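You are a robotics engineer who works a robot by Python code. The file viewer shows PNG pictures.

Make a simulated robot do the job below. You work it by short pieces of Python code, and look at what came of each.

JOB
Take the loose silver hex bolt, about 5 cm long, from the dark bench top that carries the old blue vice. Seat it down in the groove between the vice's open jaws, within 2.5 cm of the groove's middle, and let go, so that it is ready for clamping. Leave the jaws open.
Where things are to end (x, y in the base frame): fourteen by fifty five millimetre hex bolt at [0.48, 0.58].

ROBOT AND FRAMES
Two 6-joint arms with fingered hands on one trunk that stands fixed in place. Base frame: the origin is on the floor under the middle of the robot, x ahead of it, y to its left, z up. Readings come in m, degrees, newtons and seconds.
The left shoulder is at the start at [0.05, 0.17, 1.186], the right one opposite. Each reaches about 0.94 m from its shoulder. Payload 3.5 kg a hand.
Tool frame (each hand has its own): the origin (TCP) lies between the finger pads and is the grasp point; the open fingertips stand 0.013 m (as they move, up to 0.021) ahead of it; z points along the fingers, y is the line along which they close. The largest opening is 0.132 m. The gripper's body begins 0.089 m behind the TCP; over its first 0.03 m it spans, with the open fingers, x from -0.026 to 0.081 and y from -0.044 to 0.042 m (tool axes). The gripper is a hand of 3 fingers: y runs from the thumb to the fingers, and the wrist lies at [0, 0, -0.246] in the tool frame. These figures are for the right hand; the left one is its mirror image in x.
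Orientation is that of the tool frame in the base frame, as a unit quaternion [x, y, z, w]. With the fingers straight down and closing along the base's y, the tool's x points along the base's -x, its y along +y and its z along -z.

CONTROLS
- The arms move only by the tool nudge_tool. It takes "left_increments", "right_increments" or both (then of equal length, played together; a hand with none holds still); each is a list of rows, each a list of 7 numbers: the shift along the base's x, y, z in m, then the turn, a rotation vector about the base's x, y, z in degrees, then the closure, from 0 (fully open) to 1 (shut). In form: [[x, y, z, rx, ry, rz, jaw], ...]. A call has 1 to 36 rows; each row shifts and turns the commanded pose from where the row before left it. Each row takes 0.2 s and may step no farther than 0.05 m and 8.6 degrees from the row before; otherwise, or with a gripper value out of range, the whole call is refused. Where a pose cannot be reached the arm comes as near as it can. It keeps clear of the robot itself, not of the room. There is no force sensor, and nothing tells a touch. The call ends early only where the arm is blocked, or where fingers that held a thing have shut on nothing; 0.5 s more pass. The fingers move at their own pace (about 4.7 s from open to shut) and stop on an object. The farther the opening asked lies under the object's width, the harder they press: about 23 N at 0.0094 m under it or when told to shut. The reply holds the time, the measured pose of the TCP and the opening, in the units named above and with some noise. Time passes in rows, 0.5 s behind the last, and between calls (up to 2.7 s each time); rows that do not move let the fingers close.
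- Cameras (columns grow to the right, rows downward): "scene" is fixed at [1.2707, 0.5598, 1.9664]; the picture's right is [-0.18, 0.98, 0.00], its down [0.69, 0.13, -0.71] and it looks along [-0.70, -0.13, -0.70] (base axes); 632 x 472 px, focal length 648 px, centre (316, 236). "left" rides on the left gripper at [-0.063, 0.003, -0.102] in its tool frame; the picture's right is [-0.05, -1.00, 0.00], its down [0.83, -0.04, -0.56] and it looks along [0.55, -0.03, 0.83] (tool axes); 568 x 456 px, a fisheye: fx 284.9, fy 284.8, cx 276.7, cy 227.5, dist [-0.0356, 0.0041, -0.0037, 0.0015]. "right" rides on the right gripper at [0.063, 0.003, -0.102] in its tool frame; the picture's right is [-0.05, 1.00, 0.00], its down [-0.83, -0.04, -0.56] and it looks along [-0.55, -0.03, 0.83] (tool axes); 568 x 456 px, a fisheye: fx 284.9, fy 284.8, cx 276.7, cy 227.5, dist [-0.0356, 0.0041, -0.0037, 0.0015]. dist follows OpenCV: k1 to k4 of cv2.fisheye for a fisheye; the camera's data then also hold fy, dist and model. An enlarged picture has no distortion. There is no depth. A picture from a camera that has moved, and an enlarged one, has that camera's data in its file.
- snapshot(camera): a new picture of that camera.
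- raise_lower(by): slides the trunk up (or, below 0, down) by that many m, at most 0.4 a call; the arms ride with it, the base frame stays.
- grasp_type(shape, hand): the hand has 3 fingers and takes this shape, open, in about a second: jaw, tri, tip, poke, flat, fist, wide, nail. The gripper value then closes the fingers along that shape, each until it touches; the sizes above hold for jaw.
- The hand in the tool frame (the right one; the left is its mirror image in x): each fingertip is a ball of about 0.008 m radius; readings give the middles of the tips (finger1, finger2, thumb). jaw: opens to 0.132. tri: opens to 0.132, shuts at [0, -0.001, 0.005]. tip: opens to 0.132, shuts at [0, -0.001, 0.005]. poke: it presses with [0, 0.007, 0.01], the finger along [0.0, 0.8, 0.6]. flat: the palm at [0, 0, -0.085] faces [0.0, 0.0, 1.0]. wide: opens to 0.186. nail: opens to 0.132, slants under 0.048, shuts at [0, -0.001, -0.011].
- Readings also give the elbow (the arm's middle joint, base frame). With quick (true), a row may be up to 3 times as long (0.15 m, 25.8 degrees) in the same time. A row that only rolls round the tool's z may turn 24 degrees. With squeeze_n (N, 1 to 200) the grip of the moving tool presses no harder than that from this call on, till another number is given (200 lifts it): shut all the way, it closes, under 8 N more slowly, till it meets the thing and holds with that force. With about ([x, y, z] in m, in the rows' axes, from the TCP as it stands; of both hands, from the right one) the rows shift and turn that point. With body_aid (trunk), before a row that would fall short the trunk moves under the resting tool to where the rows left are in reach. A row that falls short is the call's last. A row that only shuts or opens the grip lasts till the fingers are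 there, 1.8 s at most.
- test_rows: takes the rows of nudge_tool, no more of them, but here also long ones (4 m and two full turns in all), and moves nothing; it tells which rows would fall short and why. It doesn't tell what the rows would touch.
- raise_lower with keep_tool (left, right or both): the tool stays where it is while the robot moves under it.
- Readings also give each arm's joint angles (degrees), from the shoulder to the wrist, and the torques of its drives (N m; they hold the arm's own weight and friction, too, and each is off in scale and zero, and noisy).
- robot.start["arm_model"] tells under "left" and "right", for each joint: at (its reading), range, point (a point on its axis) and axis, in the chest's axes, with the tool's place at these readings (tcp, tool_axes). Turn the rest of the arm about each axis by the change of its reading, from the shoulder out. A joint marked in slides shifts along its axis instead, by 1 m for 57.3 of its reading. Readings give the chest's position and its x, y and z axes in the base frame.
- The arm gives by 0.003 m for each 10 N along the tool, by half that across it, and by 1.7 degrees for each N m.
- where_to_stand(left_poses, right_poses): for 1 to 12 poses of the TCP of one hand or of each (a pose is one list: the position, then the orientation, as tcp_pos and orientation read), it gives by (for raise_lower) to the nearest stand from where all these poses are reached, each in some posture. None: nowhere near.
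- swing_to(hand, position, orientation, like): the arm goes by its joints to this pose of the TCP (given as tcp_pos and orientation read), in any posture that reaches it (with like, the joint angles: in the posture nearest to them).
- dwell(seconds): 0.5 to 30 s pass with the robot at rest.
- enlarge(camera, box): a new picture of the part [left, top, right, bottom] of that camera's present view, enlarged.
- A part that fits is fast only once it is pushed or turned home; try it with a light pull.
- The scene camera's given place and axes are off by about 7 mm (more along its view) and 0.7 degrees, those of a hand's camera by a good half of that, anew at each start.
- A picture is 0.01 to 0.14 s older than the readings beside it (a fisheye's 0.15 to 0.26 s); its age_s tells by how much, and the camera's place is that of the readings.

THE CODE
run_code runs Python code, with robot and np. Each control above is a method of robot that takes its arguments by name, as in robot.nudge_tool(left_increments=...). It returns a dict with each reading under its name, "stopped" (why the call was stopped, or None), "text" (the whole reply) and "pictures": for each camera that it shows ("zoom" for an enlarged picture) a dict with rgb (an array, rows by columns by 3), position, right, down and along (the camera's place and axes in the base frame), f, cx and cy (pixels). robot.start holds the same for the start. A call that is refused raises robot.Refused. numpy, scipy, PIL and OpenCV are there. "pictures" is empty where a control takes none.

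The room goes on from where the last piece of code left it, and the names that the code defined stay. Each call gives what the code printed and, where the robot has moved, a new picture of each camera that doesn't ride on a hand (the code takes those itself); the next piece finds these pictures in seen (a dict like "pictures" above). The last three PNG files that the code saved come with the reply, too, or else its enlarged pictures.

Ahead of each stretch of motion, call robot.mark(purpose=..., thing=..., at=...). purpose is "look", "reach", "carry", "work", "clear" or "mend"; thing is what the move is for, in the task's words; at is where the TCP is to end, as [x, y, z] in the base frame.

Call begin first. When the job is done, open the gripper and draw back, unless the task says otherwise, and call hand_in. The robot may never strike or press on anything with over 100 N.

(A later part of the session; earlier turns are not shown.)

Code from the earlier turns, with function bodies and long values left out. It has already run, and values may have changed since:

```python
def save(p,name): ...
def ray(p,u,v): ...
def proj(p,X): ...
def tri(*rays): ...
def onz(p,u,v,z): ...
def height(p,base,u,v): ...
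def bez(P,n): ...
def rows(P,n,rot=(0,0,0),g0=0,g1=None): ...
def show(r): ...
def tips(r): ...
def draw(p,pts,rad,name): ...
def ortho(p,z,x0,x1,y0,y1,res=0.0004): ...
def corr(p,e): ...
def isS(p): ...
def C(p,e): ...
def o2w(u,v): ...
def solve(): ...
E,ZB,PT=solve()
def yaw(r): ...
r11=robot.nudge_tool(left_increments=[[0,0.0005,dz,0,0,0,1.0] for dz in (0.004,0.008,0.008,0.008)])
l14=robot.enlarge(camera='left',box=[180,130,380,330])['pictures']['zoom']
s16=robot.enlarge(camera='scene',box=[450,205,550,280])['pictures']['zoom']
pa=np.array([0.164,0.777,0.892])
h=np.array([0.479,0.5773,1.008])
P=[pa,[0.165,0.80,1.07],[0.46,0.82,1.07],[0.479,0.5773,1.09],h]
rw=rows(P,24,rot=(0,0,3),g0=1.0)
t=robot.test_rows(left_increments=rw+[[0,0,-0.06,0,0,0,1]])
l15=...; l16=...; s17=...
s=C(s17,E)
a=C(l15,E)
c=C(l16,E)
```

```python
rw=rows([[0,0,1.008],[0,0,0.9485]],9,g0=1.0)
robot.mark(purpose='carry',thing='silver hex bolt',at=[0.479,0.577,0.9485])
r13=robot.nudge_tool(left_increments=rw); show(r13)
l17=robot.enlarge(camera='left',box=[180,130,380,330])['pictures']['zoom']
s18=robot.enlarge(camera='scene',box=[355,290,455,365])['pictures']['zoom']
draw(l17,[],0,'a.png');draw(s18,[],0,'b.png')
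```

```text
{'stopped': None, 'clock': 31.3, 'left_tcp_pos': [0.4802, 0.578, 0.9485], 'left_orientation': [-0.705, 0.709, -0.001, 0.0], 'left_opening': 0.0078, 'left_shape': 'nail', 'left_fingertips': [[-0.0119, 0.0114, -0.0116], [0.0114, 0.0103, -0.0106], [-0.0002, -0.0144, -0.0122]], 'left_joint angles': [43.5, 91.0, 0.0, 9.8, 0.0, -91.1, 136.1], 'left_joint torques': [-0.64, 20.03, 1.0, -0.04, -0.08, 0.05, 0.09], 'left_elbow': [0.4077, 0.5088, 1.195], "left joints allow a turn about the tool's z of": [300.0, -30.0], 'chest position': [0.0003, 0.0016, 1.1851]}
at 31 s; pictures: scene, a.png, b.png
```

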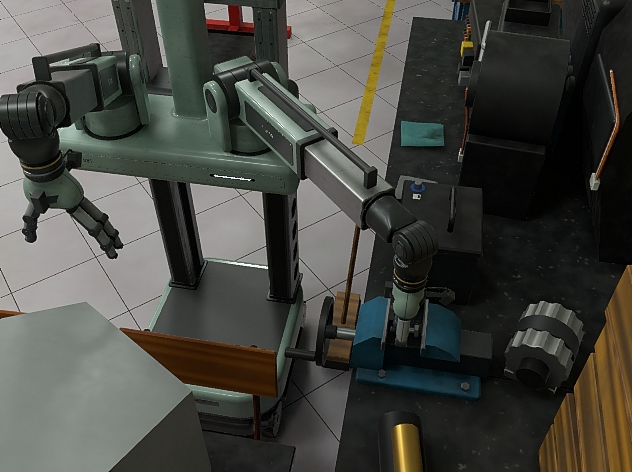

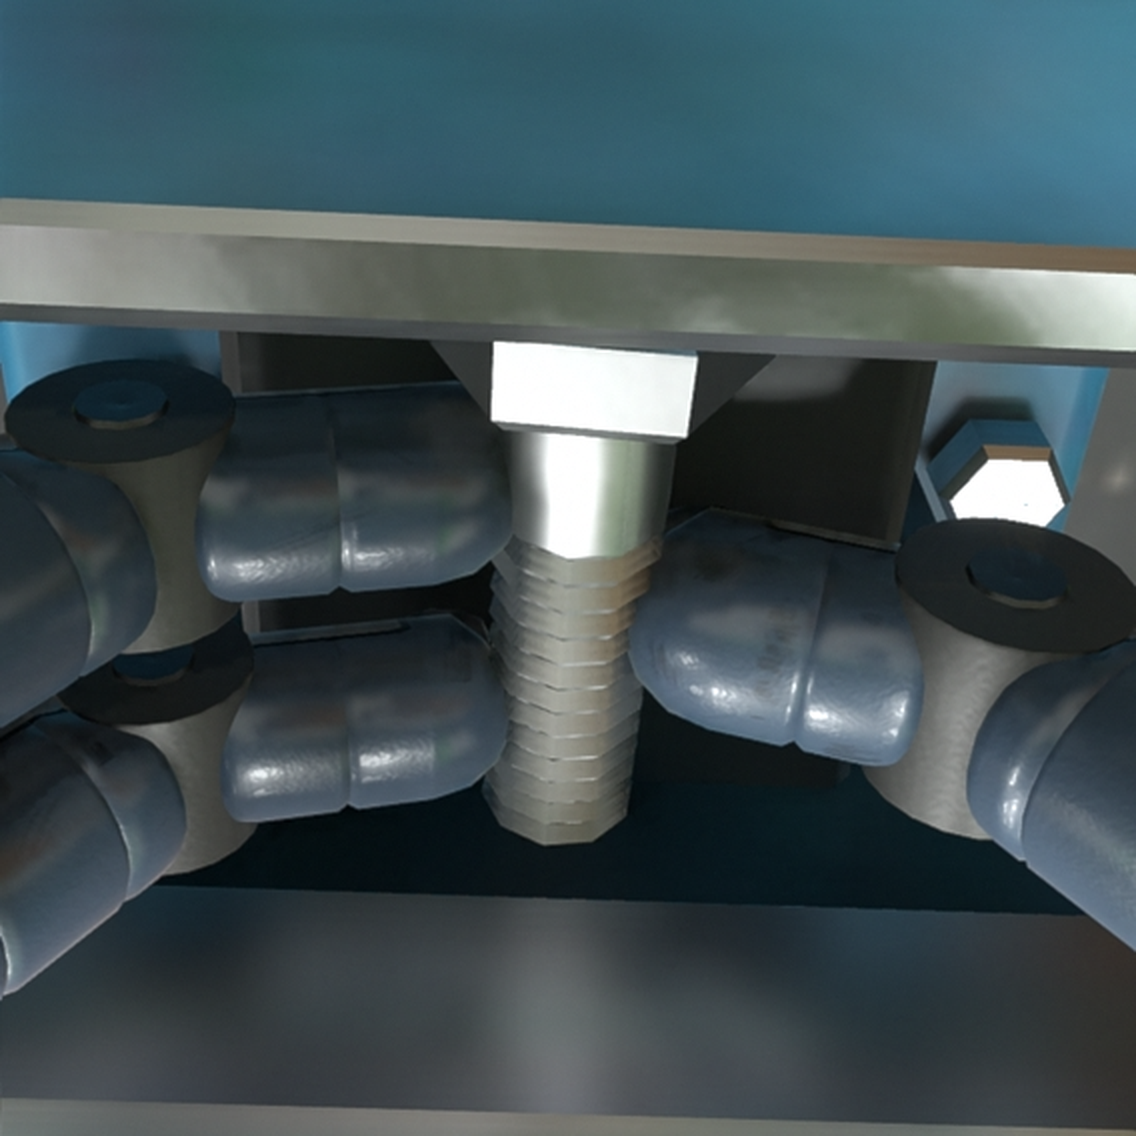

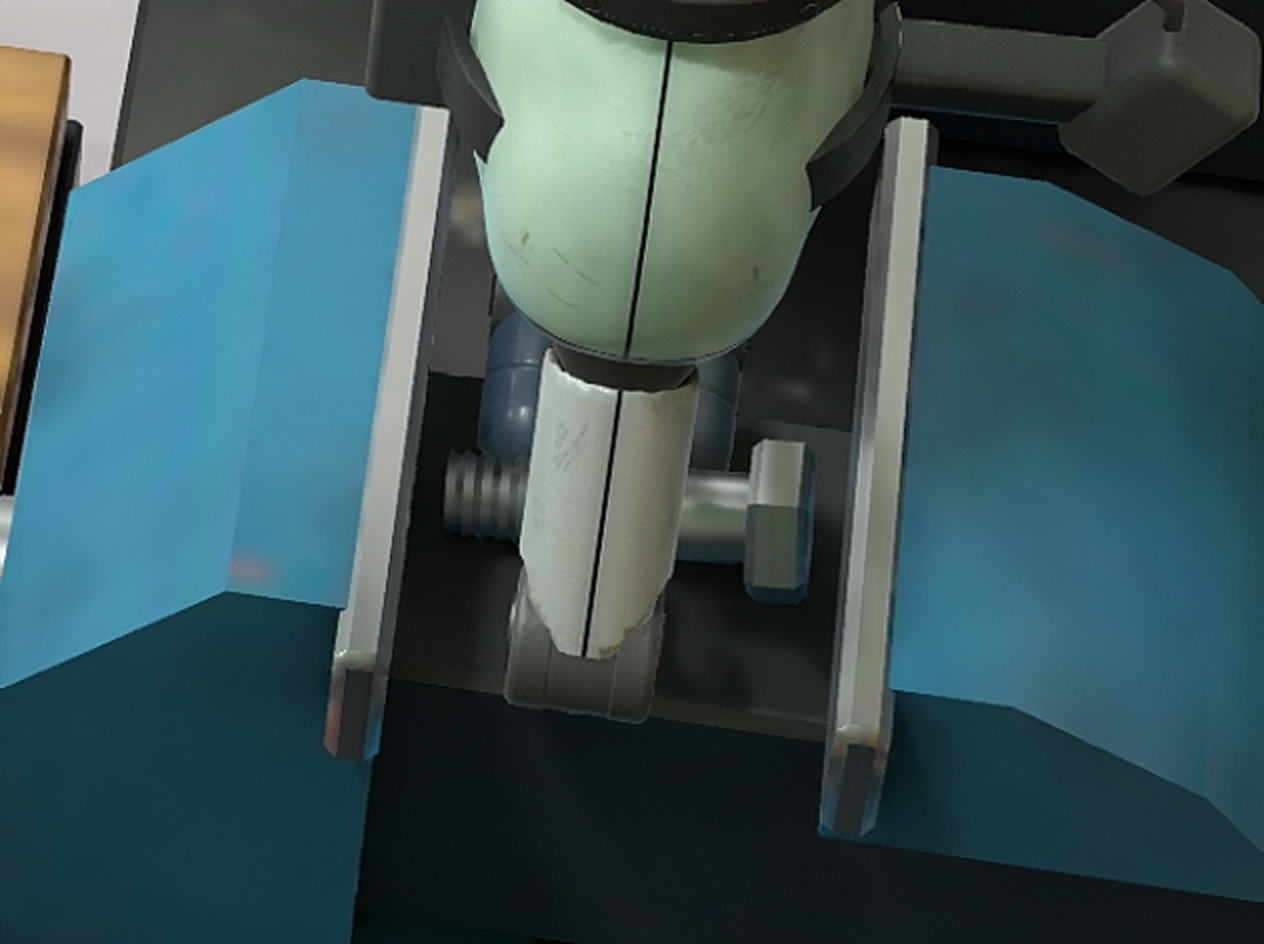

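```python
s=C(s18,E);a=C(l17,E)
he=tri(ray(s,800/2,507/2),ray(a,697/2,355/2));print('head top edge',he)
fc=tri(ray(s,392/2,660/2),ray(a,840/2,785/2));print('floor corner',fc)
print('head top over floor',he[0][2]-fc[0][2])
if he[0][2]-fc[0][2]<0.027:
    robot.mark(purpose='clear',thing='silver hex bolt',at=[0.479,0.577,1.10])
    r14=robot.nudge_tool(left_increments=[[0,0,0,0,0,0,0.75]]); show(r14)
    l18=robot.enlarge(camera='left',box=[180,130,380,330])['pictures']['zoom']
    s19=robot.enlarge(camera='scene',box=[355,290,455,365])['pictures']['zoom']
    draw(l18,[],0,'a.png');draw(s19,[],0,'b.png')
```

```text
head top edge (array([0.4855, 0.6085, 0.9737]), [0.0003, 0.0003])
floor corner (array([0.5076, 0.5508, 0.9503]), [0.0003, 0.0003])
head top over floor 0.023399835985087547
{'stopped': None, 'clock': 32.6, 'left_tcp_pos': [0.4803, 0.5778, 0.9486], 'left_orientation': [-0.704, 0.71, -0.001, -0.001], 'left_opening': 0.0325, 'left_shape': 'nail', 'left_fingertips': [[-0.0116, 0.0254, -0.0112], [0.0124, 0.0243, -0.0115], [-0.0004, -0.0262, -0.0125]], 'left_joint angles': [43.5, 91.0, 0.0, 9.8, 0.0, -91.1, 136.1], 'left_joint torques': [-0.06, 20.53, 0.84, -0.1, -0.09, -0.03, 0.03], 'left_elbow': [0.4071, 0.5104, 1.1924], "left joints allow a turn about the tool's z of": [300.0, -30.0], 'chest position': [0.0003, 0.0015, 1.1851]}
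at 33 s; pictures: scene, a.png, b.png
```

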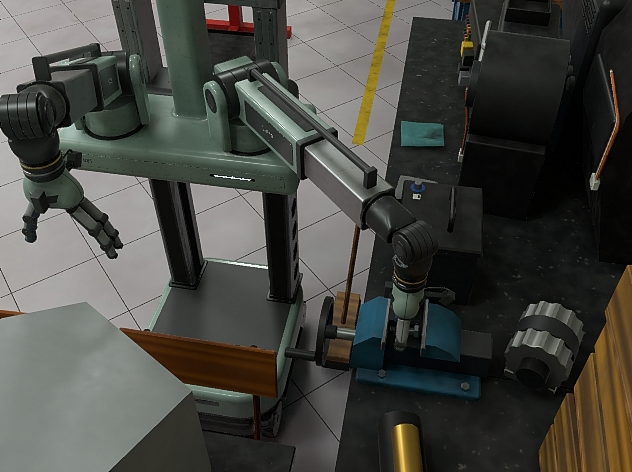

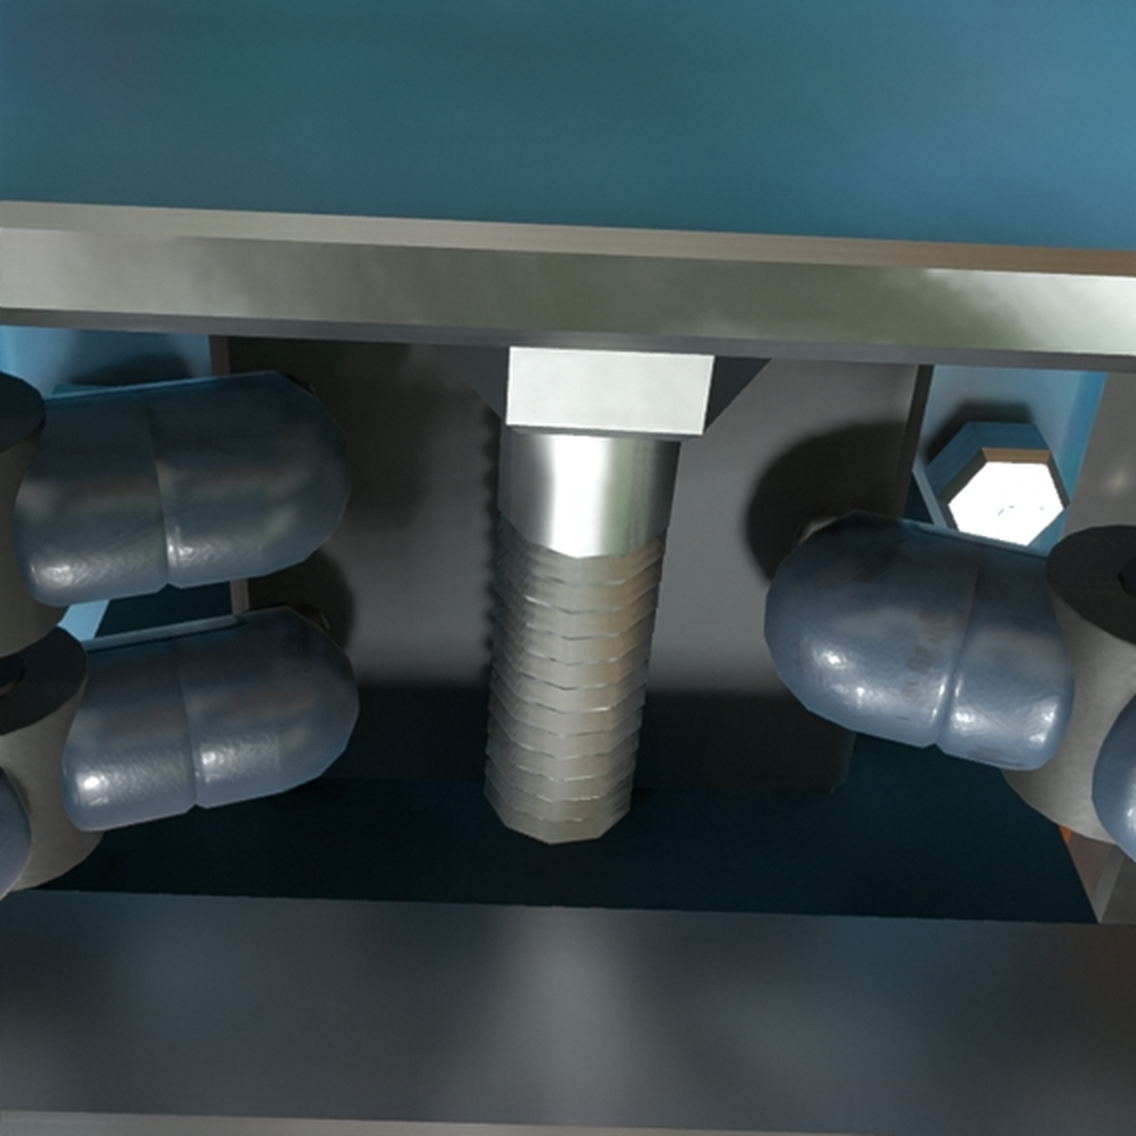

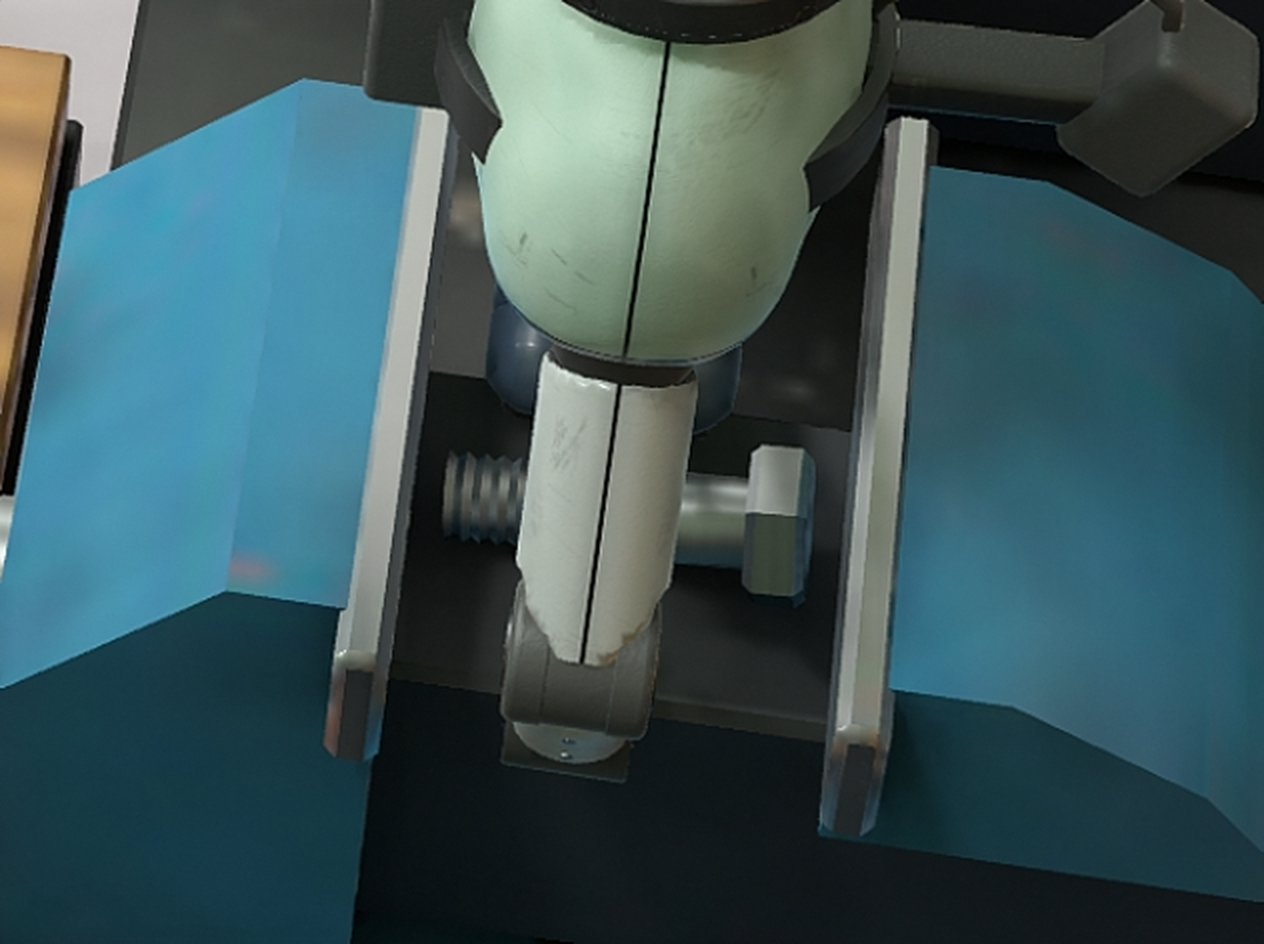

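```python
rw=rows([[0,0,0.9485],[0,0,1.12]],12,g0=0.75)
for i,gv in enumerate([.75,.75,.75,.75,.7,.6,.5,.4,.3,.2,.1,0]): rw[i][6]=gv
robot.mark(purpose='clear',thing='silver hex bolt',at=[0.48,0.578,1.12])
r15=robot.nudge_tool(left_increments=rw); show(r15)
r16=robot.dwell(seconds=1.0); show(r16)
s20=robot.enlarge(camera='scene',box=[355,290,455,365])['pictures']['zoom'];draw(s20,[],0,'b.png')
save(robot.snapshot(camera='left')['pictures']['left'],'a.png')
s=C(s20,E);print(onz(s,445/2,495/2,0.957),onz(s,810/2,530/2,0.962))
```

```text
{'stopped': None, 'clock': 35.6, 'left_tcp_pos': [0.4805, 0.5757, 1.1194], 'left_orientation': [-0.704, 0.71, -0.001, -0.001], 'left_opening': 0.1317, 'left_shape': 'nail', 'left_fingertips': [[-0.012, 0.0732, 0.0054], [0.0122, 0.0742, 0.0061], [0.0003, -0.0747, 0.0046]], 'left_joint angles': [43.4, 107.0, 0.0, 11.4, 0.0, -107.1, 136.2], 'left_joint torques': [-0.01, 20.79, 1.02, 4.77, -0.08, -0.05, 0.01], 'left_elbow': [0.4105, 0.5077, 1.3394], "left joints allow a turn about the tool's z of": [300.0, -30.0], 'chest position': [0.0003, 0.0015, 1.1851]}
{'stopped': None, 'clock': 36.6, 'left_tcp_pos': [0.4804, 0.5757, 1.1193], 'left_orientation': [-0.704, 0.71, -0.001, -0.001], 'left_opening': 0.1319, 'left_shape': 'nail', 'left_fingertips': [[-0.0115, 0.0741, 0.0058], [0.0122, 0.0742, 0.0061], [-0.0003, -0.0761, 0.005]], 'left_joint angles': [43.4, 107.0, 0.0, 11.4, 0.0, -107.1, 136.2], 'left_joint torques': [-0.16, 20.42, 0.99, 4.5, -0.12, -0.02, 0.05], 'left_elbow': [0.4105, 0.5077, 1.3394], 'chest position': [0.0003, 0.0015, 1.1851]}
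[0.4797 0.5553 0.957 ] [0.4801 0.6107 0.962 ]
at 37 s; pictures: scene, b.png, a.png
```

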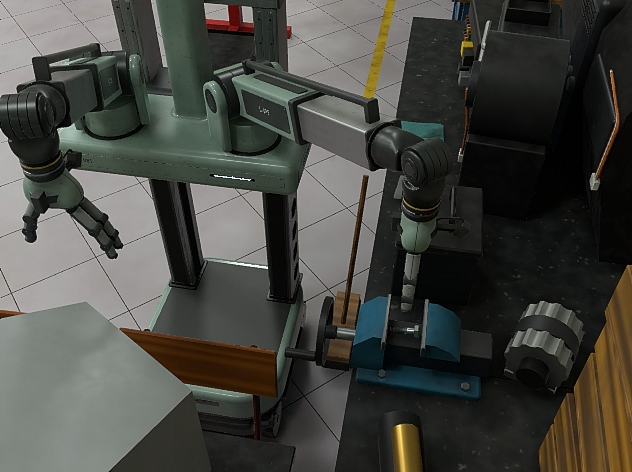

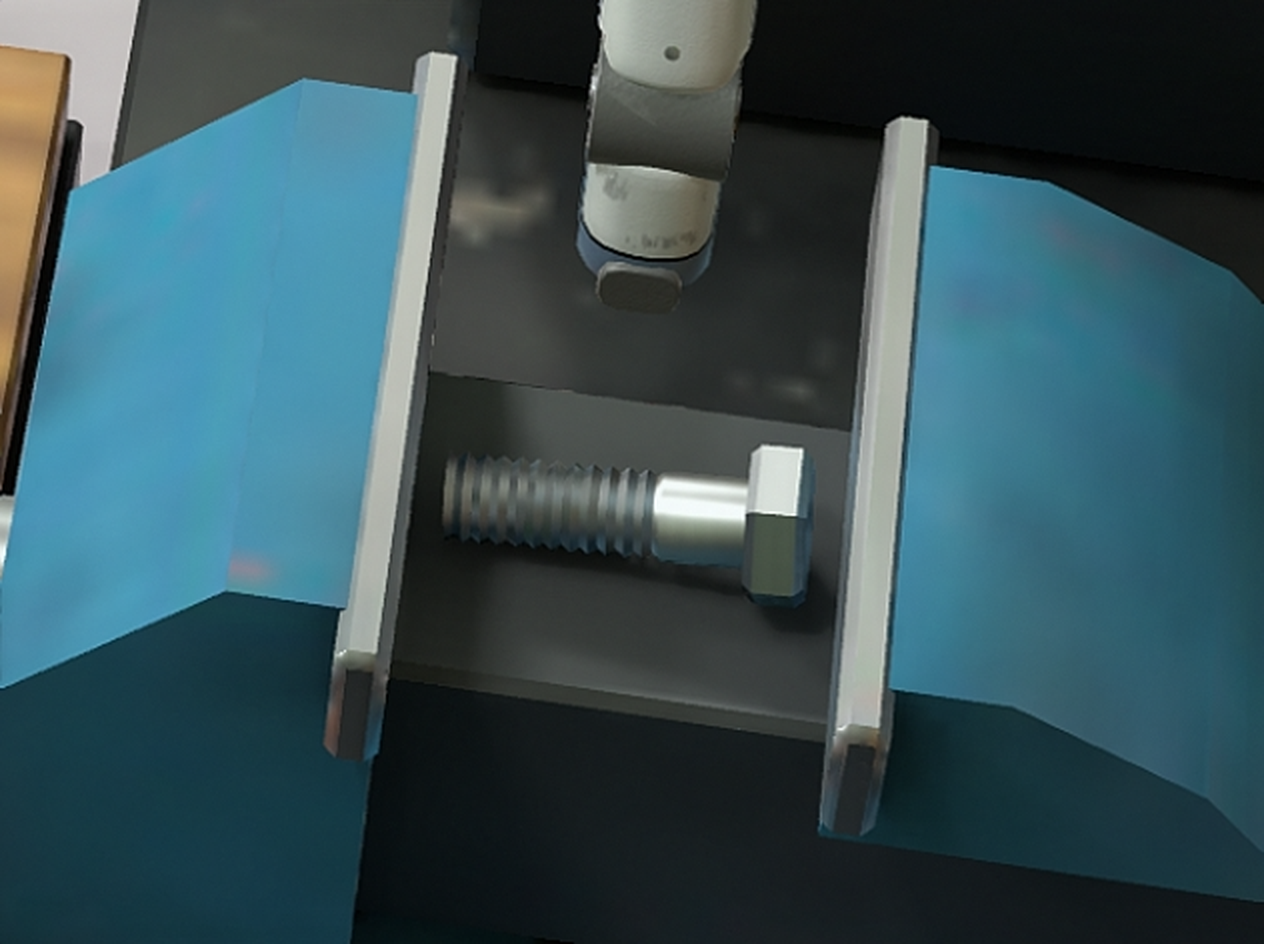

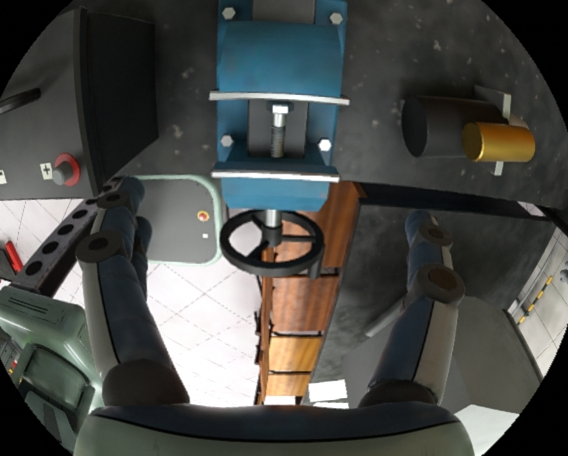

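Request:
hand_in()

```text
Handed in.
```

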